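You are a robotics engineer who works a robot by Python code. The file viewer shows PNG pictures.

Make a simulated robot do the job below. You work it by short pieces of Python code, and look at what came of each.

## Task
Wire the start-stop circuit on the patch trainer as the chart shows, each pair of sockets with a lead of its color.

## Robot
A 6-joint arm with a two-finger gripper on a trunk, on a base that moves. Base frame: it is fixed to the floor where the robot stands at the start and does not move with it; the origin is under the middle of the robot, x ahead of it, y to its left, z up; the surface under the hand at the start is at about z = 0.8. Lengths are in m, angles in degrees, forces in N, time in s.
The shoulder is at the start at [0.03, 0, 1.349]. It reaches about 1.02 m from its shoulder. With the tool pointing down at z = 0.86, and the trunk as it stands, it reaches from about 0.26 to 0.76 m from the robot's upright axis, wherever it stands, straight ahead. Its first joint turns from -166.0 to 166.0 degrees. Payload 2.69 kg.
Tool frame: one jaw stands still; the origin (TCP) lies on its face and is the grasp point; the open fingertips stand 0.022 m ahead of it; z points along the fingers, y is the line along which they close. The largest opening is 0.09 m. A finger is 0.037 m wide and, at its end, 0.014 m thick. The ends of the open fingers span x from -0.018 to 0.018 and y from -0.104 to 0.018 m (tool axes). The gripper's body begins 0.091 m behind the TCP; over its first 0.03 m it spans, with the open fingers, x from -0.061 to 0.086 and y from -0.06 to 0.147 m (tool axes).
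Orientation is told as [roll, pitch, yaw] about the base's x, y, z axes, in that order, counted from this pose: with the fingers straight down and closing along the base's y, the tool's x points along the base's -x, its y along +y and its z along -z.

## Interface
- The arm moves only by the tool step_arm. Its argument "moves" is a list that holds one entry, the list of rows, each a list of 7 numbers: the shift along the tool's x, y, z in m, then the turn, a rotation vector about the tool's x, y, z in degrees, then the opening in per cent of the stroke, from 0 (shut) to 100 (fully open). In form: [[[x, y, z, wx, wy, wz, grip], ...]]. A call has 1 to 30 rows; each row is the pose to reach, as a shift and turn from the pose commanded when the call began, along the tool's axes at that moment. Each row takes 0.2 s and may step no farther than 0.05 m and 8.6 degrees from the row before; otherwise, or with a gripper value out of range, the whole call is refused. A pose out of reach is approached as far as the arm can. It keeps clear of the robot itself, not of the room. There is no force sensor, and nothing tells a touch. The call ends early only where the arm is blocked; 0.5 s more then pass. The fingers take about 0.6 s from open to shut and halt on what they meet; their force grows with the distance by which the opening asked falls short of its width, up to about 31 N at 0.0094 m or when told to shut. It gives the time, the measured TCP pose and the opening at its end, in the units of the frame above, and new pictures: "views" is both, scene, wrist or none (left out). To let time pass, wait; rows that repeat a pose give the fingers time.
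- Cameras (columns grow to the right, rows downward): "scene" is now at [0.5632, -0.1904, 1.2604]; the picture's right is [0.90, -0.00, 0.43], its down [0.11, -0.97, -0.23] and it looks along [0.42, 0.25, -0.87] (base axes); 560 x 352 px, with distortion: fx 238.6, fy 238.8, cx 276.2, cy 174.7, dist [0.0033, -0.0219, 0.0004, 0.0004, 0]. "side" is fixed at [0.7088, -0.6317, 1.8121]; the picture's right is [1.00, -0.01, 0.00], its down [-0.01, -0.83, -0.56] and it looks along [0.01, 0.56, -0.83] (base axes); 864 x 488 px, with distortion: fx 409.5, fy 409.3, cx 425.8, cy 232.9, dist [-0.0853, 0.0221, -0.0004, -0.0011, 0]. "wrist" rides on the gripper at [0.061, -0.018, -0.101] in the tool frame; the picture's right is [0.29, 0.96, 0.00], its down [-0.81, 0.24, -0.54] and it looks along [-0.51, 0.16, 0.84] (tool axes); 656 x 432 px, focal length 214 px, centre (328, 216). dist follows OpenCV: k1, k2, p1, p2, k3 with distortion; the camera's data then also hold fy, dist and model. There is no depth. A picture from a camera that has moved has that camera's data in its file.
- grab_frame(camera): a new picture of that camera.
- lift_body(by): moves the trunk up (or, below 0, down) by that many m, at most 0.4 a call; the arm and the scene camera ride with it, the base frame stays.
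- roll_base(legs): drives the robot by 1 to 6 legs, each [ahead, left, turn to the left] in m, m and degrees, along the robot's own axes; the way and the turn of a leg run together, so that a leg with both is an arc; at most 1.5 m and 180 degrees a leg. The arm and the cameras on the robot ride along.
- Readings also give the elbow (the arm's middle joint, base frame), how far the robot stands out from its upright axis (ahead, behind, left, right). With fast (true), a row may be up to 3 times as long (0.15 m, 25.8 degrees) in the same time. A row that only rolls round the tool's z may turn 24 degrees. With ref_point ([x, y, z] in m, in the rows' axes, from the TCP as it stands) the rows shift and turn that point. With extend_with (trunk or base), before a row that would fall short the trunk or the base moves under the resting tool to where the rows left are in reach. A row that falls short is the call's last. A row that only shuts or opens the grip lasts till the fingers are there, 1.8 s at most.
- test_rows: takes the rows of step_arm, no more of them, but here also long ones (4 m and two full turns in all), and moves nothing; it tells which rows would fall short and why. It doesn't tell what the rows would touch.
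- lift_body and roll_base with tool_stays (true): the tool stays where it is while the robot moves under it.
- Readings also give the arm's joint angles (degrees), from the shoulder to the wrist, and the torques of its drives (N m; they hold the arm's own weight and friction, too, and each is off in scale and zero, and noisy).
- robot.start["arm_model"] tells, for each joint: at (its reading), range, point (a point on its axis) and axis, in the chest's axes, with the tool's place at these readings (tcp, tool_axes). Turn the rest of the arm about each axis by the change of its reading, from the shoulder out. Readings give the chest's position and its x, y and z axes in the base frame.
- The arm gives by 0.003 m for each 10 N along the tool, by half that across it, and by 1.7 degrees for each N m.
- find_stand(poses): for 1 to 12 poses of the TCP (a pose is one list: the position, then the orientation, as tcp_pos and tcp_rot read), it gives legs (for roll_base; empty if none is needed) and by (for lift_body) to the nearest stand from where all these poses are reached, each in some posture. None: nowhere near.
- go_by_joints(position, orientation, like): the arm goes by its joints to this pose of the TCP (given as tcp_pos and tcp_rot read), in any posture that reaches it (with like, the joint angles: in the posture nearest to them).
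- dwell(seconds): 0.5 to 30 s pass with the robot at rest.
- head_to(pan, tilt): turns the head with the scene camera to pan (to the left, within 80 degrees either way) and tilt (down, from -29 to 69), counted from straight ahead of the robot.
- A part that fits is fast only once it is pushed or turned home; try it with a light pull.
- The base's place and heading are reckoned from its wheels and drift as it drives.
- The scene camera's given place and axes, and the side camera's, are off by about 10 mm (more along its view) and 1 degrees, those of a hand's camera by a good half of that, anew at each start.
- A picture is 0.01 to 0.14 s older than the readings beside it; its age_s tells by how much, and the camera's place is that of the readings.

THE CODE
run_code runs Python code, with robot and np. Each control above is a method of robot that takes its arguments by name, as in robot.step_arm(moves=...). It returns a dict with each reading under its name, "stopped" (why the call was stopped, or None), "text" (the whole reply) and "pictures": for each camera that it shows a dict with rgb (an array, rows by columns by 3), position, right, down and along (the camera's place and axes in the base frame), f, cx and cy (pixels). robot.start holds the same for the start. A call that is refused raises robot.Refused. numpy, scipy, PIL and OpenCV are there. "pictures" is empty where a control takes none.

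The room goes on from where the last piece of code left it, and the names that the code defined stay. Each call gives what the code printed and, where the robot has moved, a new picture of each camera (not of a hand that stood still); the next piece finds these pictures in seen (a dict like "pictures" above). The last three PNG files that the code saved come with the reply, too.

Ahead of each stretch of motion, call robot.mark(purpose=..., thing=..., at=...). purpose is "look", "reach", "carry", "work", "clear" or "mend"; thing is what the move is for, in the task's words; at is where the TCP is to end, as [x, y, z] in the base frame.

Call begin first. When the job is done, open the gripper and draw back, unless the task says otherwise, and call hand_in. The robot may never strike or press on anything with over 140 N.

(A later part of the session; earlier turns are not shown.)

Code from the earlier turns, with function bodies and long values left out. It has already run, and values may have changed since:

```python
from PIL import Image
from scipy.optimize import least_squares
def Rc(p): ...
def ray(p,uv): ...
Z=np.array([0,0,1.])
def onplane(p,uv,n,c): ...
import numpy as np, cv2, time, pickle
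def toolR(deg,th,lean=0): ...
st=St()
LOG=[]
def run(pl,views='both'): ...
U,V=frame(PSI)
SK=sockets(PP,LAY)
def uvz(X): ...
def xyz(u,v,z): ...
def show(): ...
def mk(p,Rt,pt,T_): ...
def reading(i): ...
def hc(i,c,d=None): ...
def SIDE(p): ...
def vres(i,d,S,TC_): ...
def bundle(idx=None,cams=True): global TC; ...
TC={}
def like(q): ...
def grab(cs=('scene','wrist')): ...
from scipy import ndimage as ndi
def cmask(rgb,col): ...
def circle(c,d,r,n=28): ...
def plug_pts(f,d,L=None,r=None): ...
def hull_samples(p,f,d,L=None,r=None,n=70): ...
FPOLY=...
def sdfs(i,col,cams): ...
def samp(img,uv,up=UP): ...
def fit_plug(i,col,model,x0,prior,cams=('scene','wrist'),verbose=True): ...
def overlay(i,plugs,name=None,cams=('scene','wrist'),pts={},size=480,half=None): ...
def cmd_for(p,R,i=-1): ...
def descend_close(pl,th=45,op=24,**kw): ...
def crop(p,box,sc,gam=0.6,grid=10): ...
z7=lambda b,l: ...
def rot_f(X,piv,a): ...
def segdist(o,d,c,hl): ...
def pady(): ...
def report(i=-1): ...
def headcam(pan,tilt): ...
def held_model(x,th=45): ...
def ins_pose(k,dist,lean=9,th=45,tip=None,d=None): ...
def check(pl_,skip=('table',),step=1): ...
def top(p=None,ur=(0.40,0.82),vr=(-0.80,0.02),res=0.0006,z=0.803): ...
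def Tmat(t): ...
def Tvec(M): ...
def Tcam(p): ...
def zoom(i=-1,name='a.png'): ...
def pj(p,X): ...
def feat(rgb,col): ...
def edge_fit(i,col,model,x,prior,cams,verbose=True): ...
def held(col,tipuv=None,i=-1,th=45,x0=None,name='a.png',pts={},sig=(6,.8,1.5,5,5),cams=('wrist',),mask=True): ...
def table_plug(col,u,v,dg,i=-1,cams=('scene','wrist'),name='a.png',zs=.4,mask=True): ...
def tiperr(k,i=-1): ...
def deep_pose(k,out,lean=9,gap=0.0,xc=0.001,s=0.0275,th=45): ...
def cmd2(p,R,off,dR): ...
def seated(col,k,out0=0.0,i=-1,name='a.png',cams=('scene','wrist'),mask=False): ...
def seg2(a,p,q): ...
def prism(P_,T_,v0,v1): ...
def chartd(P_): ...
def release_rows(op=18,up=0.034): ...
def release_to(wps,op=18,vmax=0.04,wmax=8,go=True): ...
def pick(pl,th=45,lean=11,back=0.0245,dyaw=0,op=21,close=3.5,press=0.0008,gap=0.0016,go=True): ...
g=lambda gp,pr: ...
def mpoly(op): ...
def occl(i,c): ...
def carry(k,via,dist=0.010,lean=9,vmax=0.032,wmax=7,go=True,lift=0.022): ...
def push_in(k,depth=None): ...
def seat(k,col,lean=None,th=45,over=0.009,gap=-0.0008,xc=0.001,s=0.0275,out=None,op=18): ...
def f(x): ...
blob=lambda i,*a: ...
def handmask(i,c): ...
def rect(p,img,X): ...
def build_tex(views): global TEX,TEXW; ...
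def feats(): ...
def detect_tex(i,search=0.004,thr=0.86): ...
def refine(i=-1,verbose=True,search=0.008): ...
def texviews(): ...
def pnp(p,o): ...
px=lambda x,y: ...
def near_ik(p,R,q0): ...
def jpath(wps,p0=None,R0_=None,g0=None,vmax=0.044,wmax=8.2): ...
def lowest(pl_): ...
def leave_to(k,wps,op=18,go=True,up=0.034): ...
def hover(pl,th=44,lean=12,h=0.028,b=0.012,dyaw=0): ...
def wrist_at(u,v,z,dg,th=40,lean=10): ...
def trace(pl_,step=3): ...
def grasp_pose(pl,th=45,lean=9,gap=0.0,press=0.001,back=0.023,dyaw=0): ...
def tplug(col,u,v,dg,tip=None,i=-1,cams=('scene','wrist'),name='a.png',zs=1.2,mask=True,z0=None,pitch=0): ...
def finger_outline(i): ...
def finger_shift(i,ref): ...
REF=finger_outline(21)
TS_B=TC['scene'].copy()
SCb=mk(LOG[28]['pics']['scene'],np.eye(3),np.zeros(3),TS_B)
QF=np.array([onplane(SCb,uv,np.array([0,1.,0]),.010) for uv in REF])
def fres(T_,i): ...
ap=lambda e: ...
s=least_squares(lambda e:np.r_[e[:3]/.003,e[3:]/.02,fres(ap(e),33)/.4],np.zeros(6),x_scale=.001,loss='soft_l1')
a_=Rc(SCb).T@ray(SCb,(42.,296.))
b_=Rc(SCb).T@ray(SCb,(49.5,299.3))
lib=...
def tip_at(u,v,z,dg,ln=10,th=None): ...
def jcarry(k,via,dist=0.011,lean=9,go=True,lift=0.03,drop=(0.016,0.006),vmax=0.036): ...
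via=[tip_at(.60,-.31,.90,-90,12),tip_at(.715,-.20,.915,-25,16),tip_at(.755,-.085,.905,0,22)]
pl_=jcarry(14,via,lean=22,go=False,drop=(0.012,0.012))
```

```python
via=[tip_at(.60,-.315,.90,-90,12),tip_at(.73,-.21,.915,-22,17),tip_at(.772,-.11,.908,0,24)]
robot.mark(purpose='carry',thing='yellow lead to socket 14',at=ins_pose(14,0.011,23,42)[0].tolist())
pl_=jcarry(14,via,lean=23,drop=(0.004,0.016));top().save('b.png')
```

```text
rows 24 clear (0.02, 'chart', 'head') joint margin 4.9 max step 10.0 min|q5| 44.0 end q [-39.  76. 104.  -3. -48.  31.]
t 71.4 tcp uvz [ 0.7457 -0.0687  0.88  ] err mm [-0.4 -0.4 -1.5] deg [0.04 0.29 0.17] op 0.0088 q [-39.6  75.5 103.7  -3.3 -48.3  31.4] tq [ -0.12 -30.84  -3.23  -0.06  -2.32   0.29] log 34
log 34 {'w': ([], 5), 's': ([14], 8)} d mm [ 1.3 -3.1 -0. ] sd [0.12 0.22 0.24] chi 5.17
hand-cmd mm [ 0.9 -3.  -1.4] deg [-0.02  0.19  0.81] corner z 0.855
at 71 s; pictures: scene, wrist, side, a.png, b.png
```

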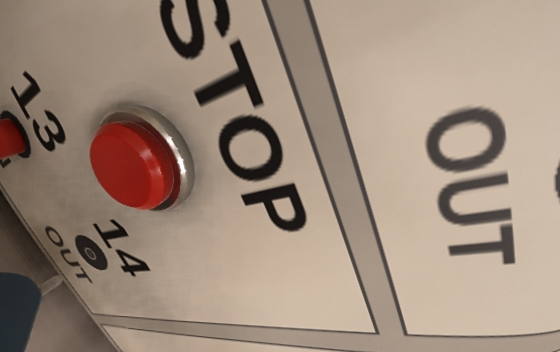

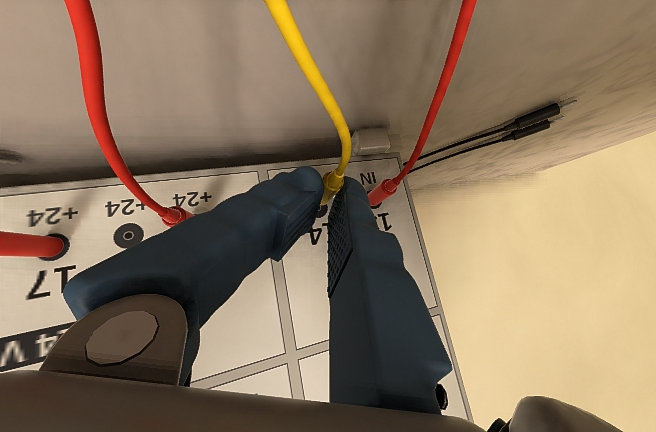

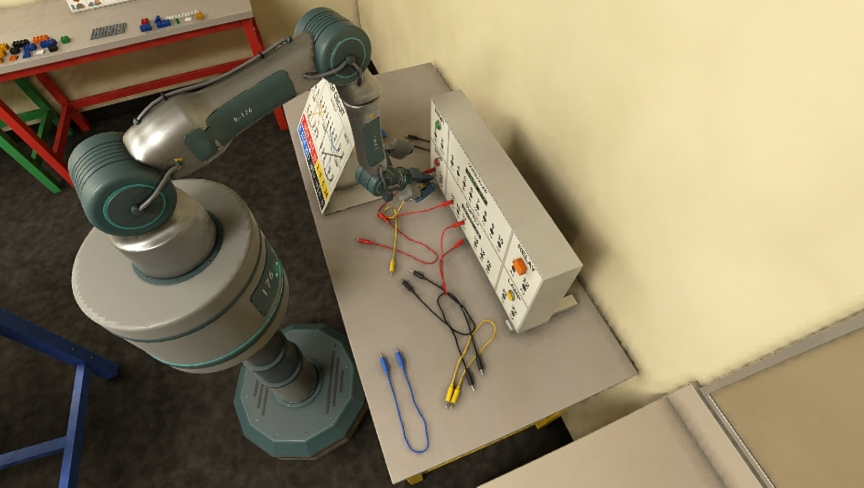

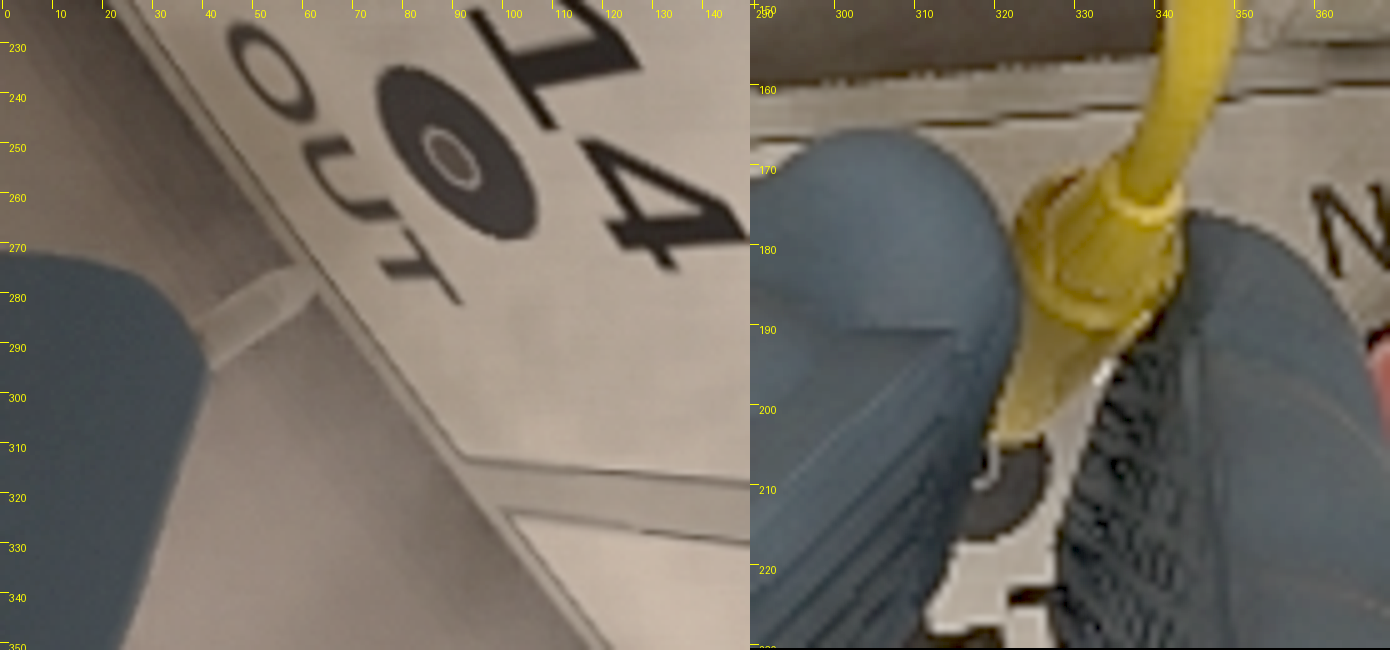

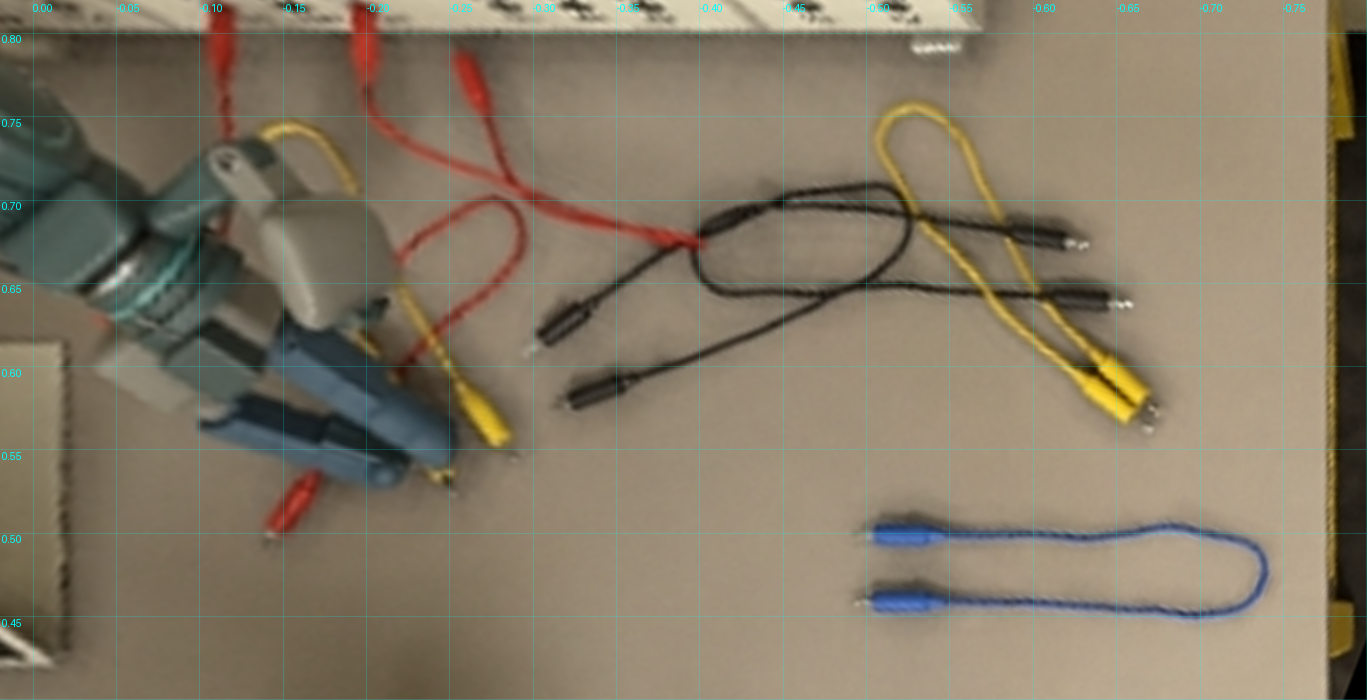

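```python
TC['scene']=TS_B.copy();FPOLY['scene']=[[(0,272),(18,273),(30,279),(38,288),(42,296),(34,322),(24,352),(0,352)]]
for L_ in LOG[10:32]: L_['obs']['scene']=L_['obsB']
LOG[34].pop('d');refine();report()
x=held('y',(62,275.8),th=42,x0=st.hx,name='b.png',pts={14:SK[14]})
def topn(name='b.png',**kw): top(SIDE(robot.grab_frame(camera='side')['pictures']['side']),**kw).save(name)
robot.mark(purpose='work',thing='yellow plug into socket 14',at=ins_pose(14,-0.014,23,42)[0].tolist())
if abs(tiperr(14)[1:]).max()<0.004: push_in(14)
```

```text
log 34 {'w': ([], 5), 's': ([14], 8)} d mm [ 0.1 -0.6 -0.1] sd [0.06 0.09 0.11] chi 0.65
hand-cmd mm [-0.3 -0.5 -1.5] deg [0.11 0.28 0.3 ] corner z 0.8549
  edges {'wrist': 35} median px 0.29 sd [0.1 0.1 0.2 0.4 0.2]
held x [-0.6  0.3  4.2 -1.8 -2.7] tip [-0.0156 -0.0066  0.039 ] world tip [ 0.7841 -0.0676  0.8617] dir [ 0.9995 -0.0308 -0.0099]
tip - 14 [-10.9  -1.6  -2.1]
tip - socket mm [-10.9  -1.6  -2.1] dir [ 0.999 -0.031 -0.01 ]
tip - socket mm [-10.9  -1.6  -2.1] dir [ 0.999 -0.031 -0.01 ]
t 72.7 tcp uvz [ 0.765  -0.0672  0.8806] err mm [-2.1  0.6 -2.6] deg [0.16 0.33 0.23] op 0.0088 q [-38.3  75.8 100.7  -6.3 -45.9  31.5] tq [  2.54 -33.46  -7.46   0.55  -2.9    0.35] log 35
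log 35 {'w': ([16], 4), 's': ([], 4)} d mm [-0.3 -0.6  0.5] sd [0.11 0.11 0.1 ] chi 0.6
hand-cmd mm [-2.5 -0.3 -1.3] deg [0.14 0.38 0.1 ] corner z 0.8568
tip - socket mm [8.1 0.1 0.2] dir [ 1.    -0.003 -0.002]
room mm 10.3
at 73 s; pictures: scene, wrist, side, b.png, a.png
```

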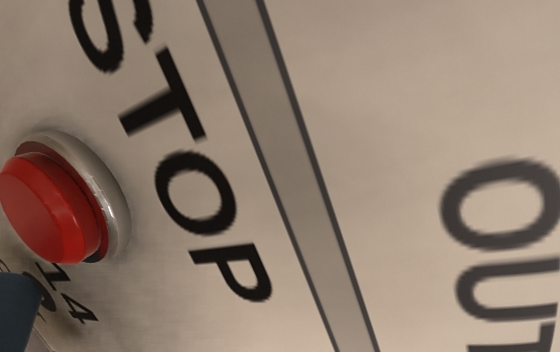

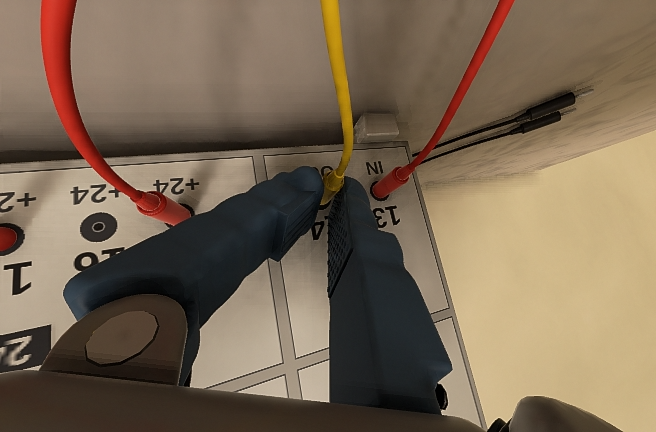

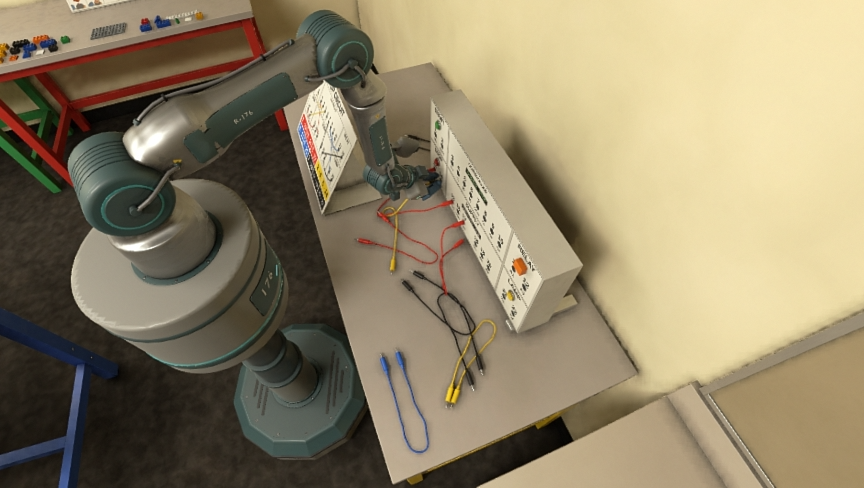

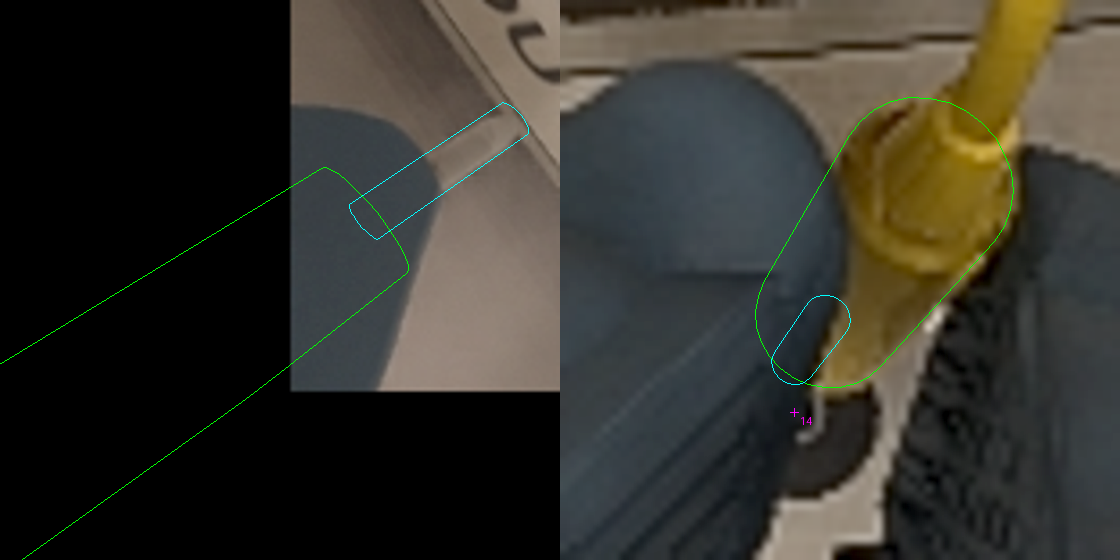

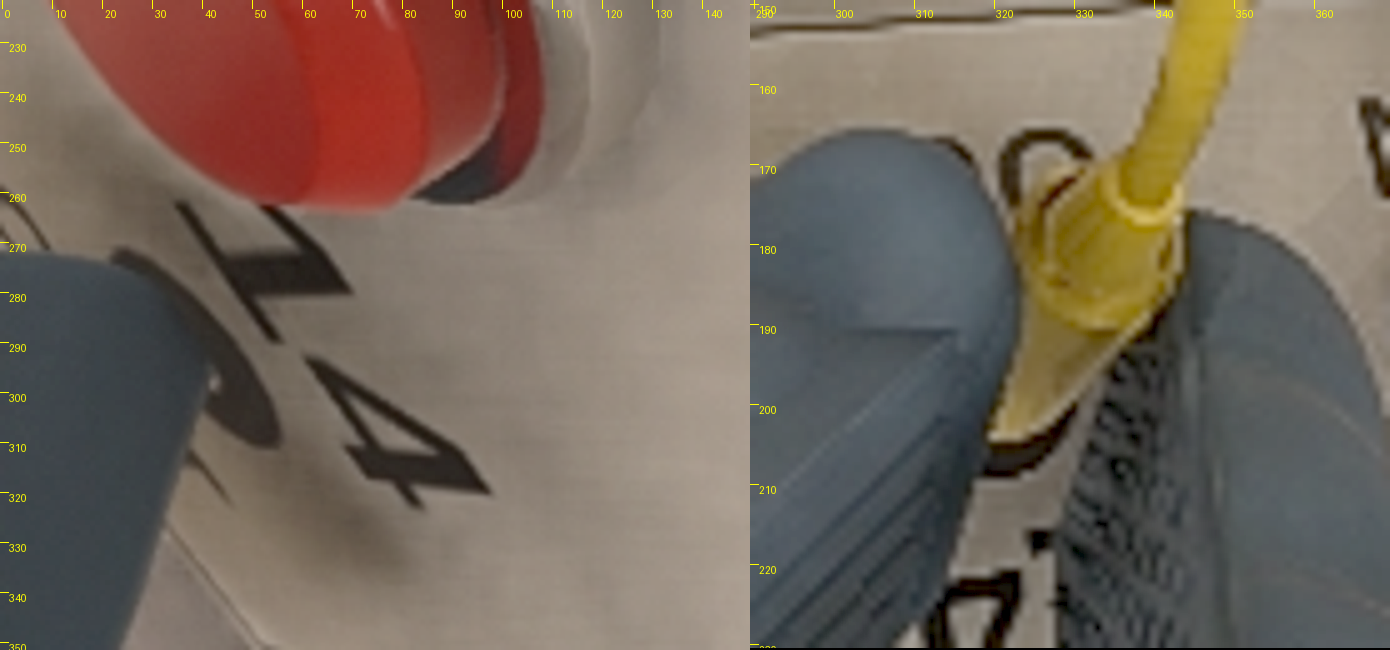

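```python
seat(14,'y',lean=23,th=45);topn()
```

```text
tip - socket mm [8.1 0.1 0.2] dir [ 1.    -0.003 -0.002]
rows 13 clear (0.021, 'plug15', 'mfin') joint margin 40.5 max step 2.7 min|q5| 45.0 end q [-40.  77. 100.  -1. -47.  31.]
t 76.3 tcp uvz [ 0.7627 -0.0637  0.8726] err mm [ 2.1 -0.  -0.4] deg [0.05 0.1  0.21] op 0.0103 q [-40.1  77.1 100.   -1.2 -46.9  30.9] tq [  0.27 -30.2   -2.46   0.77  -1.81   0.32] log 36
log 36 {'w': ([], 5), 's': ([], 2)} d mm [0.7 0.2 0.1] sd [0.13 0.11 0.13] chi 0.49
hand-cmd mm [ 2.4 -0.1 -0.9] deg [0.07 0.03 0.18] corner z 0.8471
  edges {'scene': 21, 'wrist': 27} median px 0.23 sd [0.1 0.4 0.4 0.1 0.1]
socket 14 gap mm 0.2 pitch,yaw [ 0.3 -1.6] off [0.3 0.2]
at 77 s; pictures: scene, wrist, side, a.png, b.png
```

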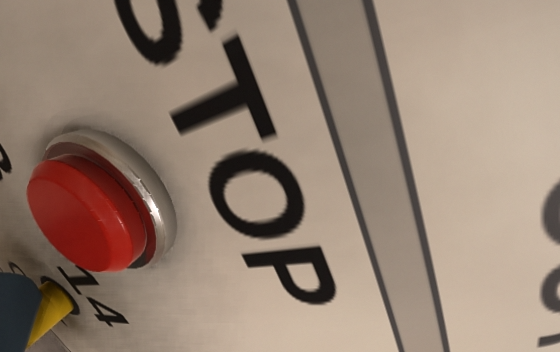

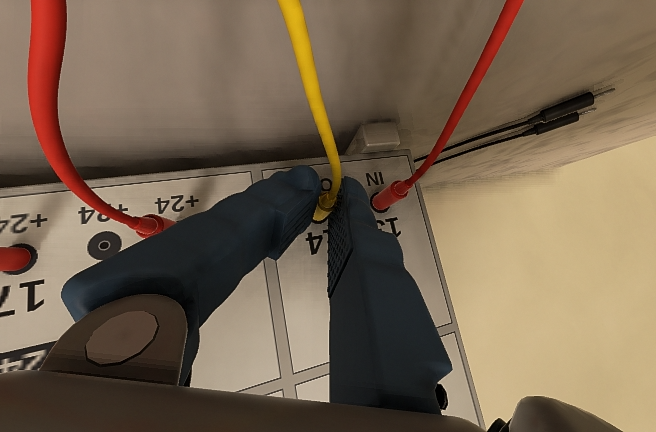

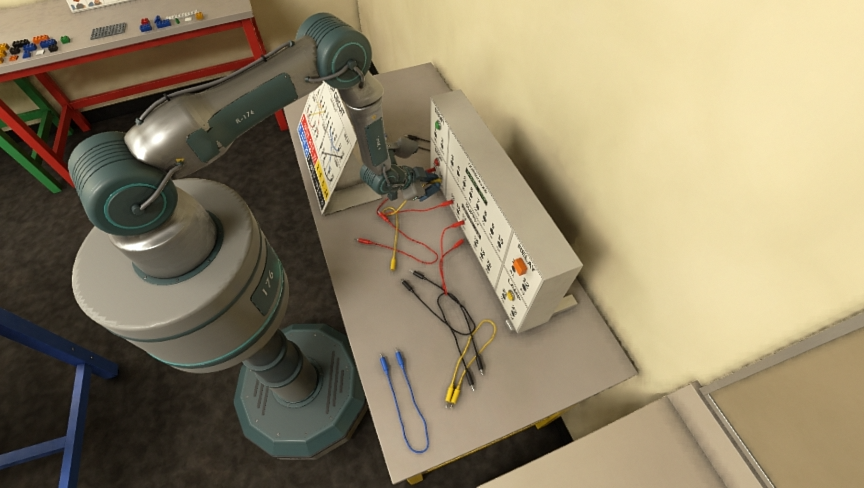

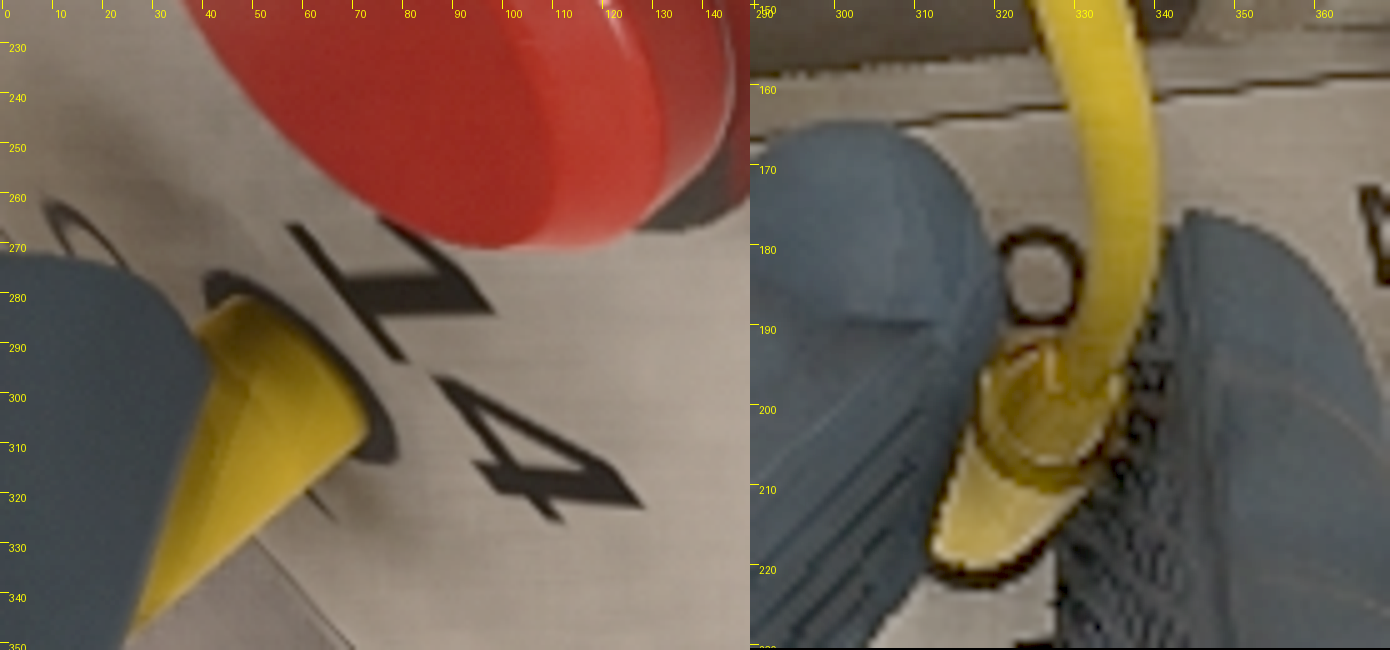

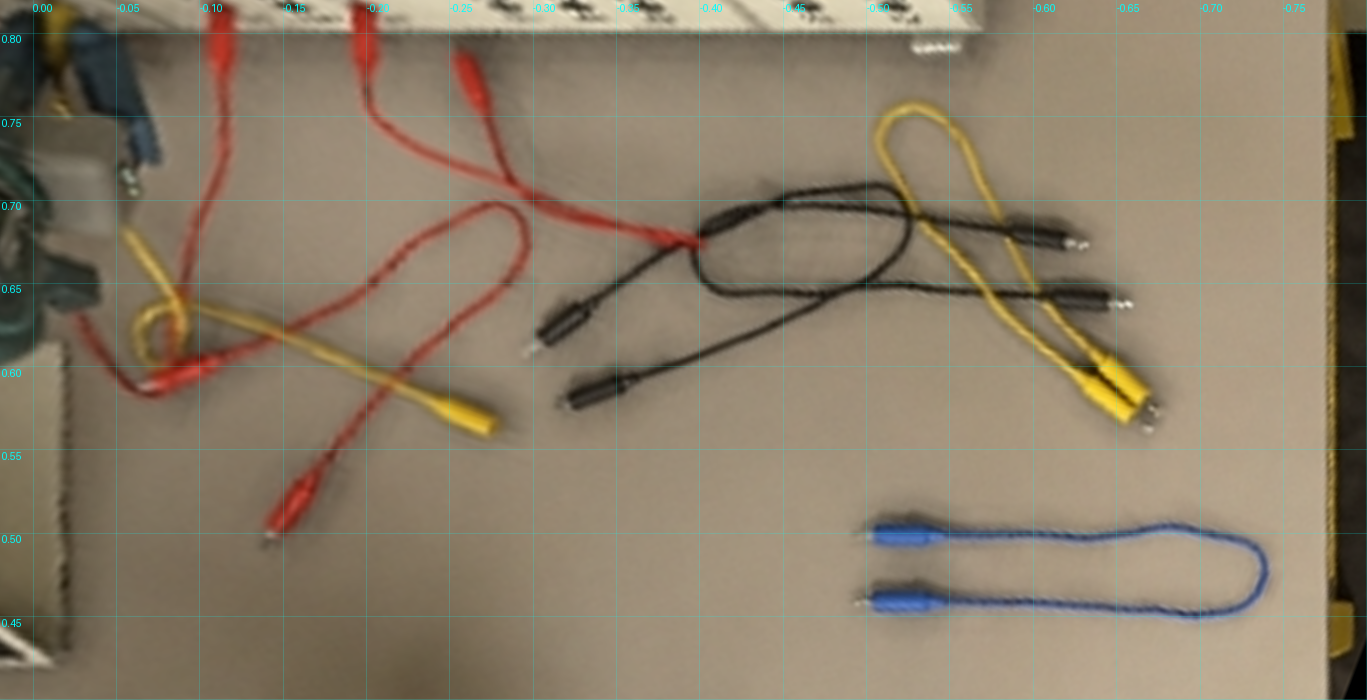

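```python
pl=(.563,-.278,-115)
ph,Rh=hover(pl,th=43,lean=12)
wps=[(*wrist_at(.595,-.17,1.10,-12,40,20),19),(*wrist_at(.60,-.16,1.09,-75,42,14),19),(ph+0.025*Z,Rh,19),(ph,Rh,19)]
robot.mark(purpose='reach',thing='yellow lead, second plug',at=(ph-0.028*Z).tolist())
pl_=leave_to(14,wps)
pl=tplug('y',*pl,cams=('wrist',),zs=0.05)
```

```text
rows 16 clear (0.005, 'chart', 'wrist') joint margin 31.2 max step 10.7 min|q5| 40.0 end q [-44.  79.  93. 133. -50.   8.]
lowest finger z 0.863
t 81.5 tcp uvz [ 0.5804 -0.2482  0.8545] err mm [-0.2 -2.7  0.3] deg [-0.26 -0.08 -0.17] op 0.0165 q [-44.1  78.7  92.6 132.5 -49.9   8.6] tq [ -0.12 -29.48  -2.59  -0.02  -1.96   0.53] log 37
log 37 {'w': ([11, 12, 21, 22, 10, 19, 20], 6), 's': ([], 0)} d mm [-0.3  0.2 -0.6] sd [0.35 0.23 0.31] chi 0.29
hand-cmd mm [-0.7 -1.  -0.5] deg [-0.22 -0.12 -0.15] corner z 0.8265
  edges {'wrist': 72} median px 0.1 sd [0.1 0.3 0.2 0.  0. ]
plug u,v,dir,z [   0.5638   -0.28   -113.9528    0.806 ] moved [ 0.8 -2.   1.  -0.  -0. ]
at 81 s; pictures: scene, wrist, side, a.png
```

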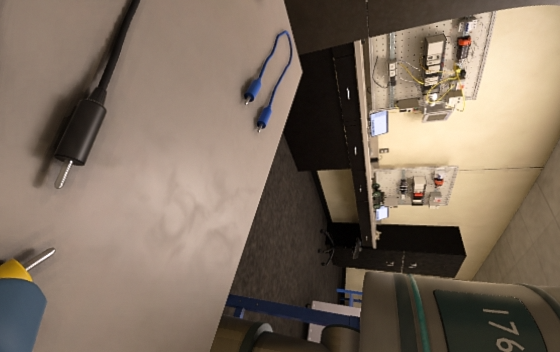

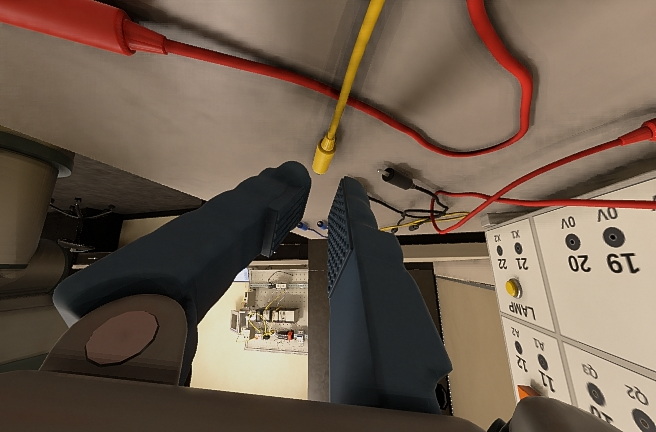

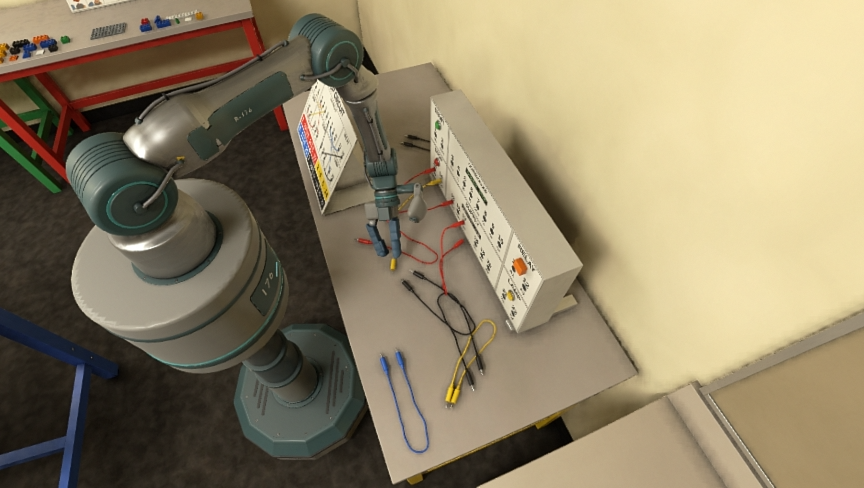

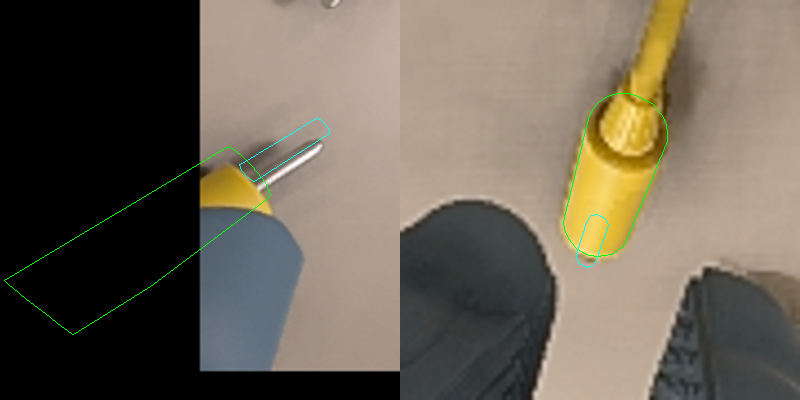

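```python
ZP=0.8066
pl=tplug('y',*pl[:3],cams=('wrist',),zs=0.05,name=None)
def pick2(pl,th=43,lean=12,back=0.0228,**kw):
    kw={**dict(op=19,close=4.5,press=0.0024,gap=0.0006),**kw};pick(pl,th=th,lean=lean,back=back,**kw);zoom()
pick2(pl)
```

```text
edges {'wrist': 72} median px 0.18 sd [0.1 0.3 0.3 0.1 0.1]
plug u,v,dir,z [   0.5641   -0.2789 -113.9441    0.8066] moved [ 0.3  1.1  0.  -0.  -0. ]
rows 6 clear (0.012, 'chart', 'wrist') joint margin 33.0 max step 1.5 min|q5| 48.0 end q [-43.  82.  91. 130. -48.  10.]
t 83.2 tcp uvz [ 0.5749 -0.256   0.8253] err mm [ 0.  -0.6 -0.6] deg [-0.02 -0.25 -0.27] op 0.0086 q [-43.4  82.   91.4 129.6 -48.   10.4] tq [  0.16 -29.27  -2.57   0.02  -2.02   0.45] log 38
log 38 {'w': ([12, 21, 22, 19, 20], 3), 's': ([], 0)} d mm [-0.3 -0.2 -0.2] sd [0.52 0.32 0.3 ] chi 0.51
hand-cmd mm [-0.1 -0.4  0. ] deg [-0.1  -0.22 -0.24] corner z 0.7987
at 83 s; pictures: scene, wrist, side, a.png
```

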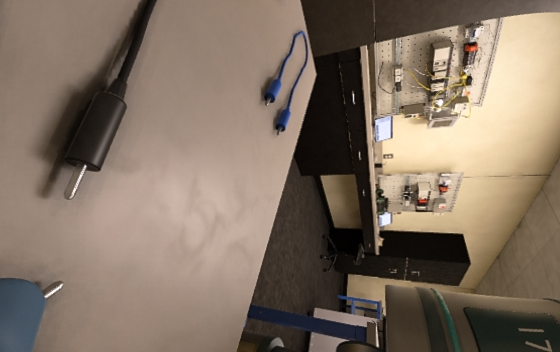

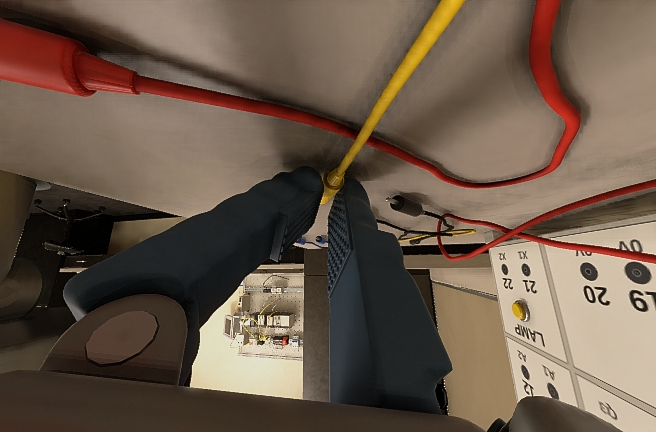

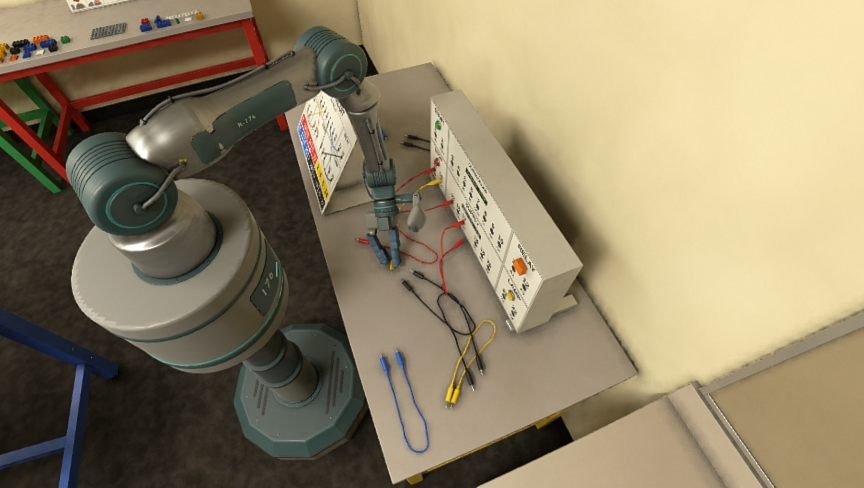

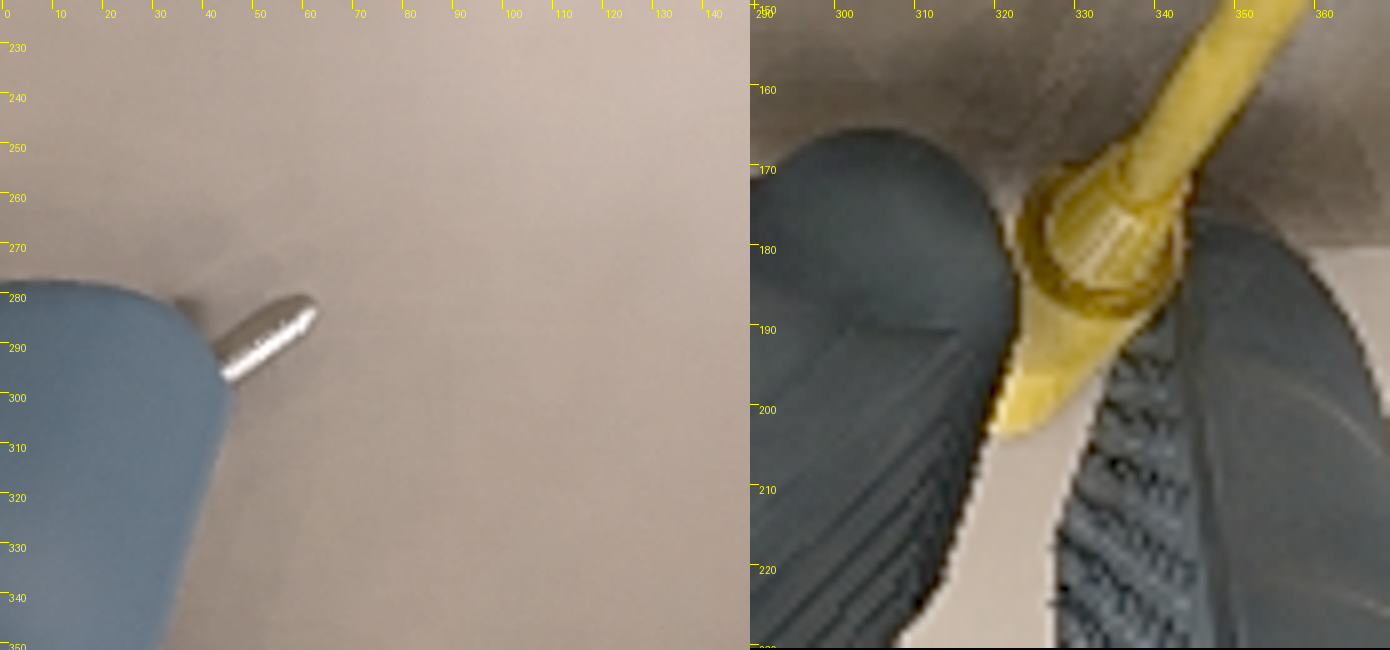

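```python
x=held('y',(57.6,277),th=43,name=None)
via=[tip_at(.61,-.30,.90,-80,11),tip_at(.72,-.245,.985,-20,8)]
robot.mark(purpose='carry',thing='yellow lead to socket 5',at=ins_pose(5,0.011,6,43)[0].tolist())
pl_=jcarry(5,via,lean=6,lift=0.015,drop=(0.016,0.0));topn()
```

```text
edges {'wrist': 37} median px 0.14 sd [0.1 0.1 0.2 0.5 0.2]
held x [-1.8  0.2  4.2 -2.1 -2.6] tip [-0.0143 -0.0066  0.0389] world tip [ 0.5575 -0.2886  0.8062] dir [-0.4397 -0.8969 -0.0473]
rows 17 clear (0.009, 'chart', 'wrist') joint margin 19.5 max step 9.6 min|q5| 40.0 end q [-26.  53. 121.  -3. -40.   9.]
t 87.0 tcp uvz [ 0.7471 -0.2128  1.0246] err mm [1.  0.2 1. ] deg [-0.21  0.34 -0.16] op 0.0086 q [-27.2  53.  121.5  -1.1 -40.    8.3] tq [ -1.   -29.29  -4.35   0.16  -2.22   0.39] log 39
log 39 {'w': ([1, 2, 3, 7, 8, 9, 18, 16], 37), 's': ([4, 5, 6], 9)} d mm [-0.2  0.3 -0.9] sd [0.05 0.05 0.05] chi 0.7
hand-cmd mm [0.9 0.6 0.2] deg [-0.21  0.22 -0.11] corner z 0.9959
at 88 s; pictures: scene, wrist, side, a.png, b.png
```

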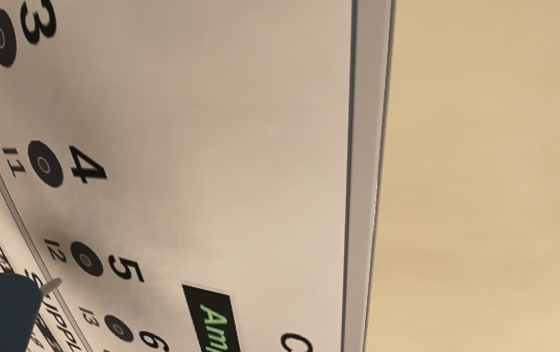

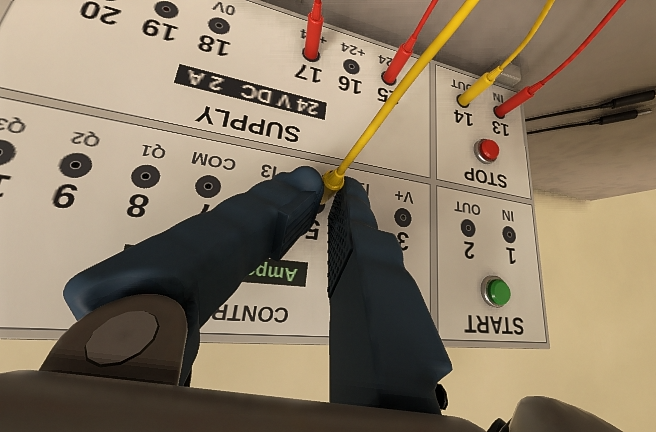

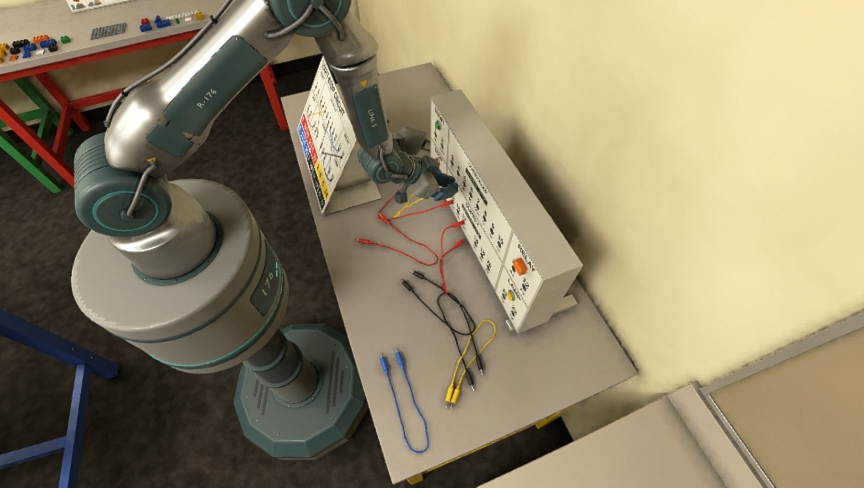

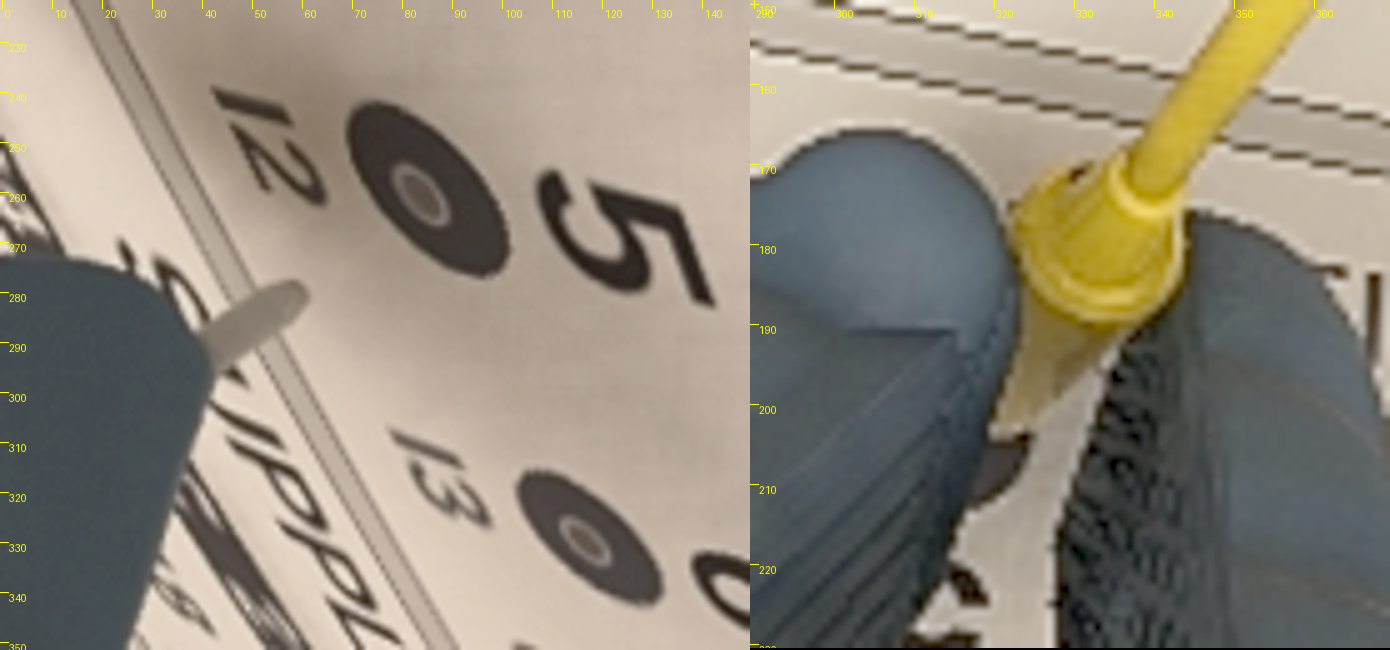

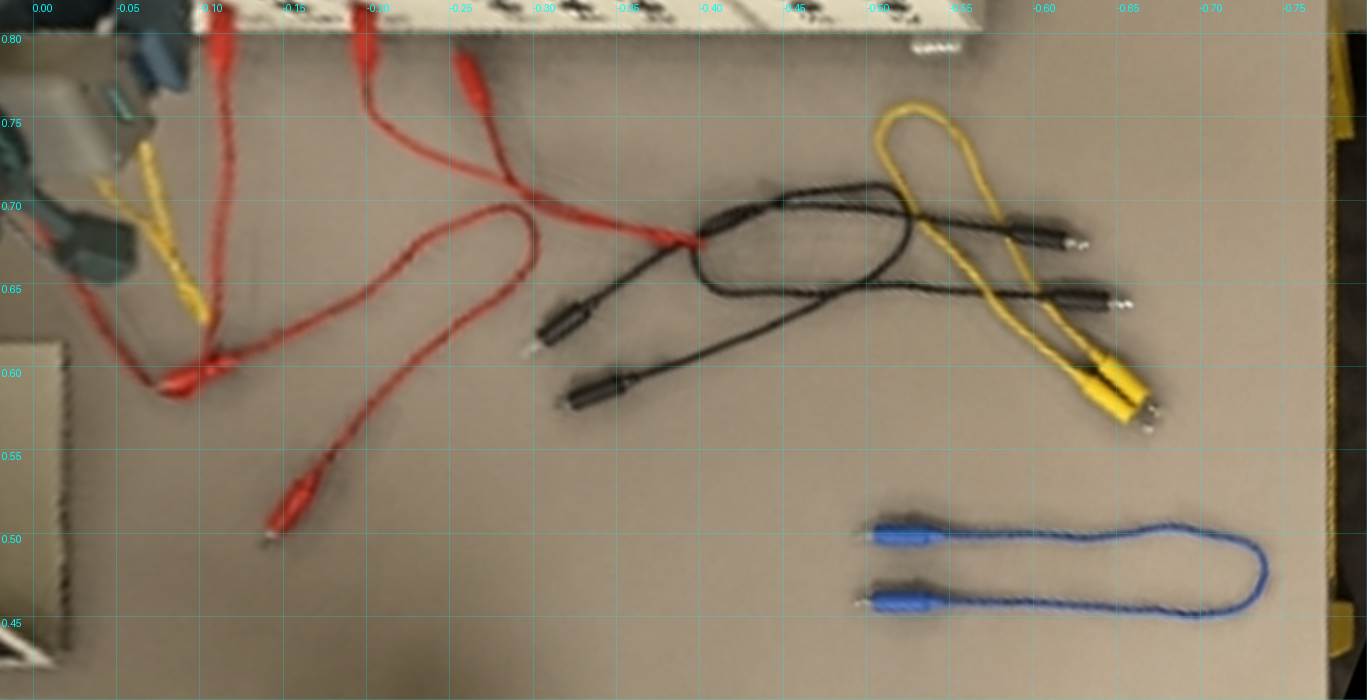

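```python
x=held('y',(60.5,279),th=43,x0=st.hx,name=None,pts={5:SK[5]})
robot.mark(purpose='work',thing='yellow plug into socket 5',at=ins_pose(5,-0.014,6,43)[0].tolist())
if abs(tiperr(5)[1:]).max()<0.004: push_in(5,depth=0.0095)
```

```text
edges {'wrist': 36} median px 0.27 sd [0.1 0.1 0.2 0.4 0.3]
held x [-1.4  0.3  3.7 -0.8 -4.6] tip [-0.0148 -0.0078  0.0389] world tip [ 0.7852 -0.2168  1.0062] dir [ 0.9991 -0.0395  0.0147]
tip - 5 [-9.8 -0.8  0.3]
tip - socket mm [-9.8 -0.8  0.3] dir [ 0.999 -0.039  0.015]
tip - socket mm [-9.8 -0.8  0.3] dir [ 0.999 -0.039  0.015]
t 88.9 tcp uvz [ 0.764  -0.213   1.0229] err mm [-3.   0.7 -0.9] deg [-0.19  0.49 -0.09] op 0.0086 q [-25.8  53.5 117.8  -5.8 -35.8   9.8] tq [  0.86 -29.91  -8.64   0.25  -3.29   0.33] log 40
log 40 {'w': ([1, 2, 3, 7, 8, 9, 16], 36), 's': ([], 2)} d mm [ 0.8 -0.2 -0.2] sd [0.05 0.06 0.05] chi 0.6
hand-cmd mm [-2.1  0.2 -1. ] deg [-0.22  0.44 -0.2 ] corner z 0.995
tip - socket mm [ 8.  -0.4 -1.3] dir [ 1.    -0.002 -0.004]
room mm 10.0
at 89 s; pictures: scene, wrist, side, a.png
```

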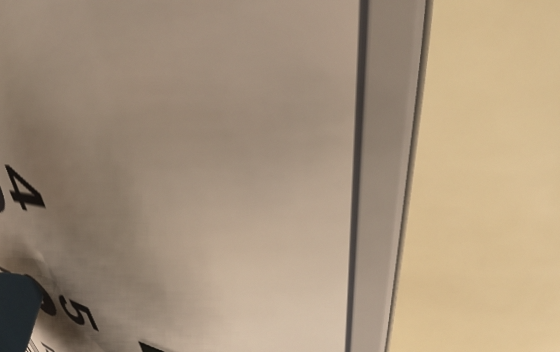

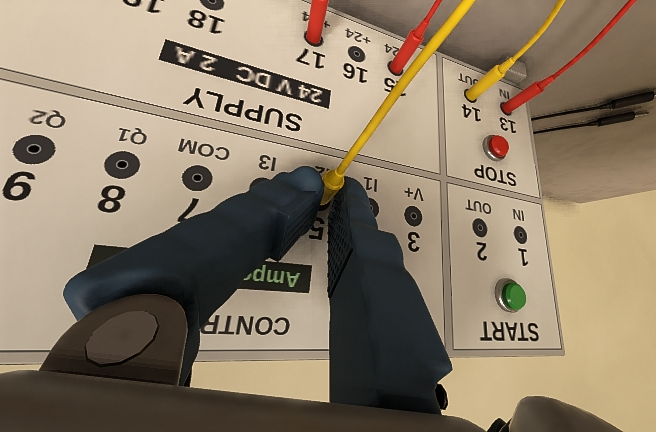

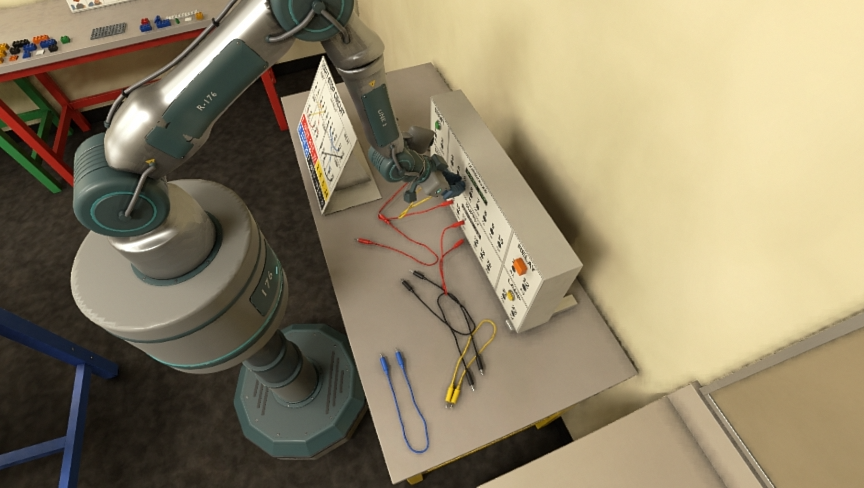

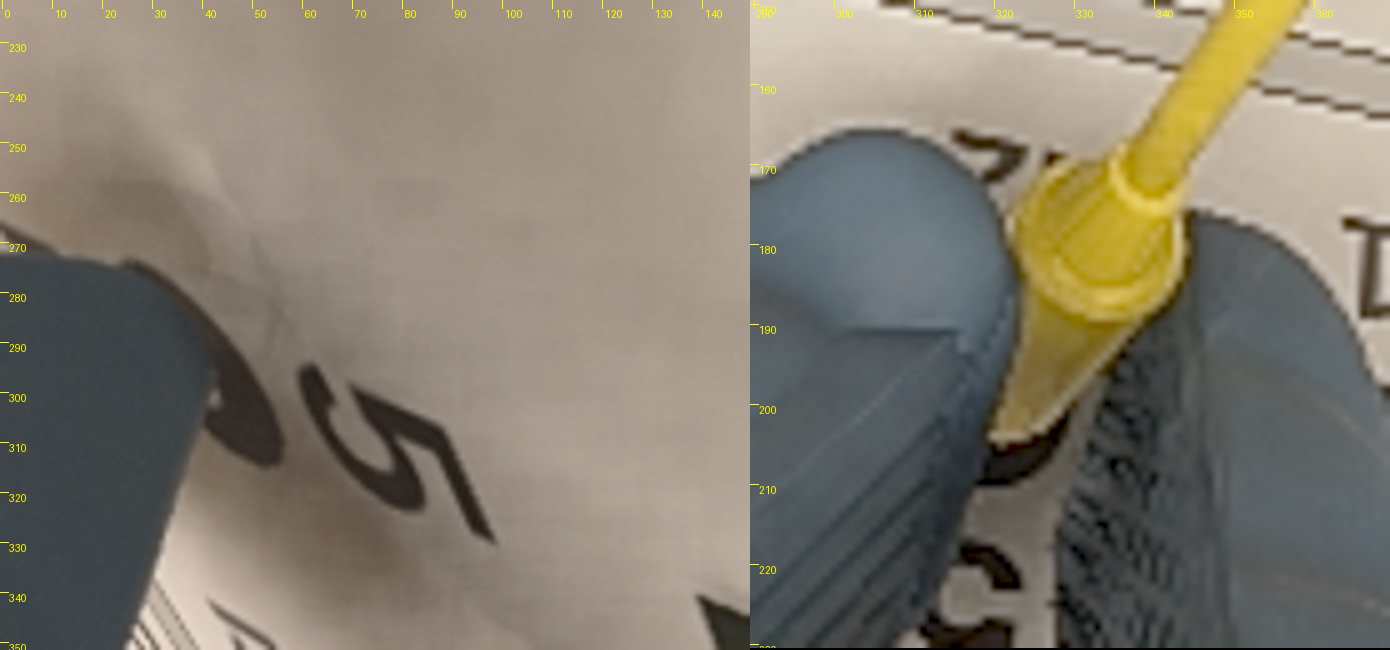

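```python
seat(5,'y',lean=6,th=45)
crop(robot.grab_frame(camera='side')['pictures']['side'],(340,170,480,290),7,0.9,0).save('b.png')
```

```text
tip - socket mm [ 8.  -0.4 -1.3] dir [ 1.    -0.002 -0.004]
rows 13 clear (0.024, 'trainer', 'mfin') joint margin 28.2 max step 4.3 min|q5| 36.0 end q [-27.  55. 118.   1. -39.   9.]
t 92.8 tcp uvz [ 0.7625 -0.2117  1.0127] err mm [3.  0.9 0.3] deg [0.03 0.18 0.56] op 0.0107 q [-27.5  55.  118.2   0.7 -38.8   8.6] tq [  1.86 -27.88  -1.88   0.85  -1.04   0.41] log 41
log 41 {'w': ([1, 2, 3, 7, 8, 9, 18, 16], 39), 's': ([], 2)} d mm [ 0.2 -0.4  0.1] sd [0.05 0.06 0.05] chi 0.67
hand-cmd mm [3.1 0.8 0.2] deg [-0.05  0.2   0.48] corner z 0.9848
  edges {'scene': 25, 'wrist': 29} median px 0.27 sd [0.1 0.4 0.4 0.1 0.1]
socket 5 gap mm 0.5 pitch,yaw [-0.9 -3. ] off [-0.2 -0.4]
at 93 s; pictures: scene, wrist, side, a.png, b.png
```

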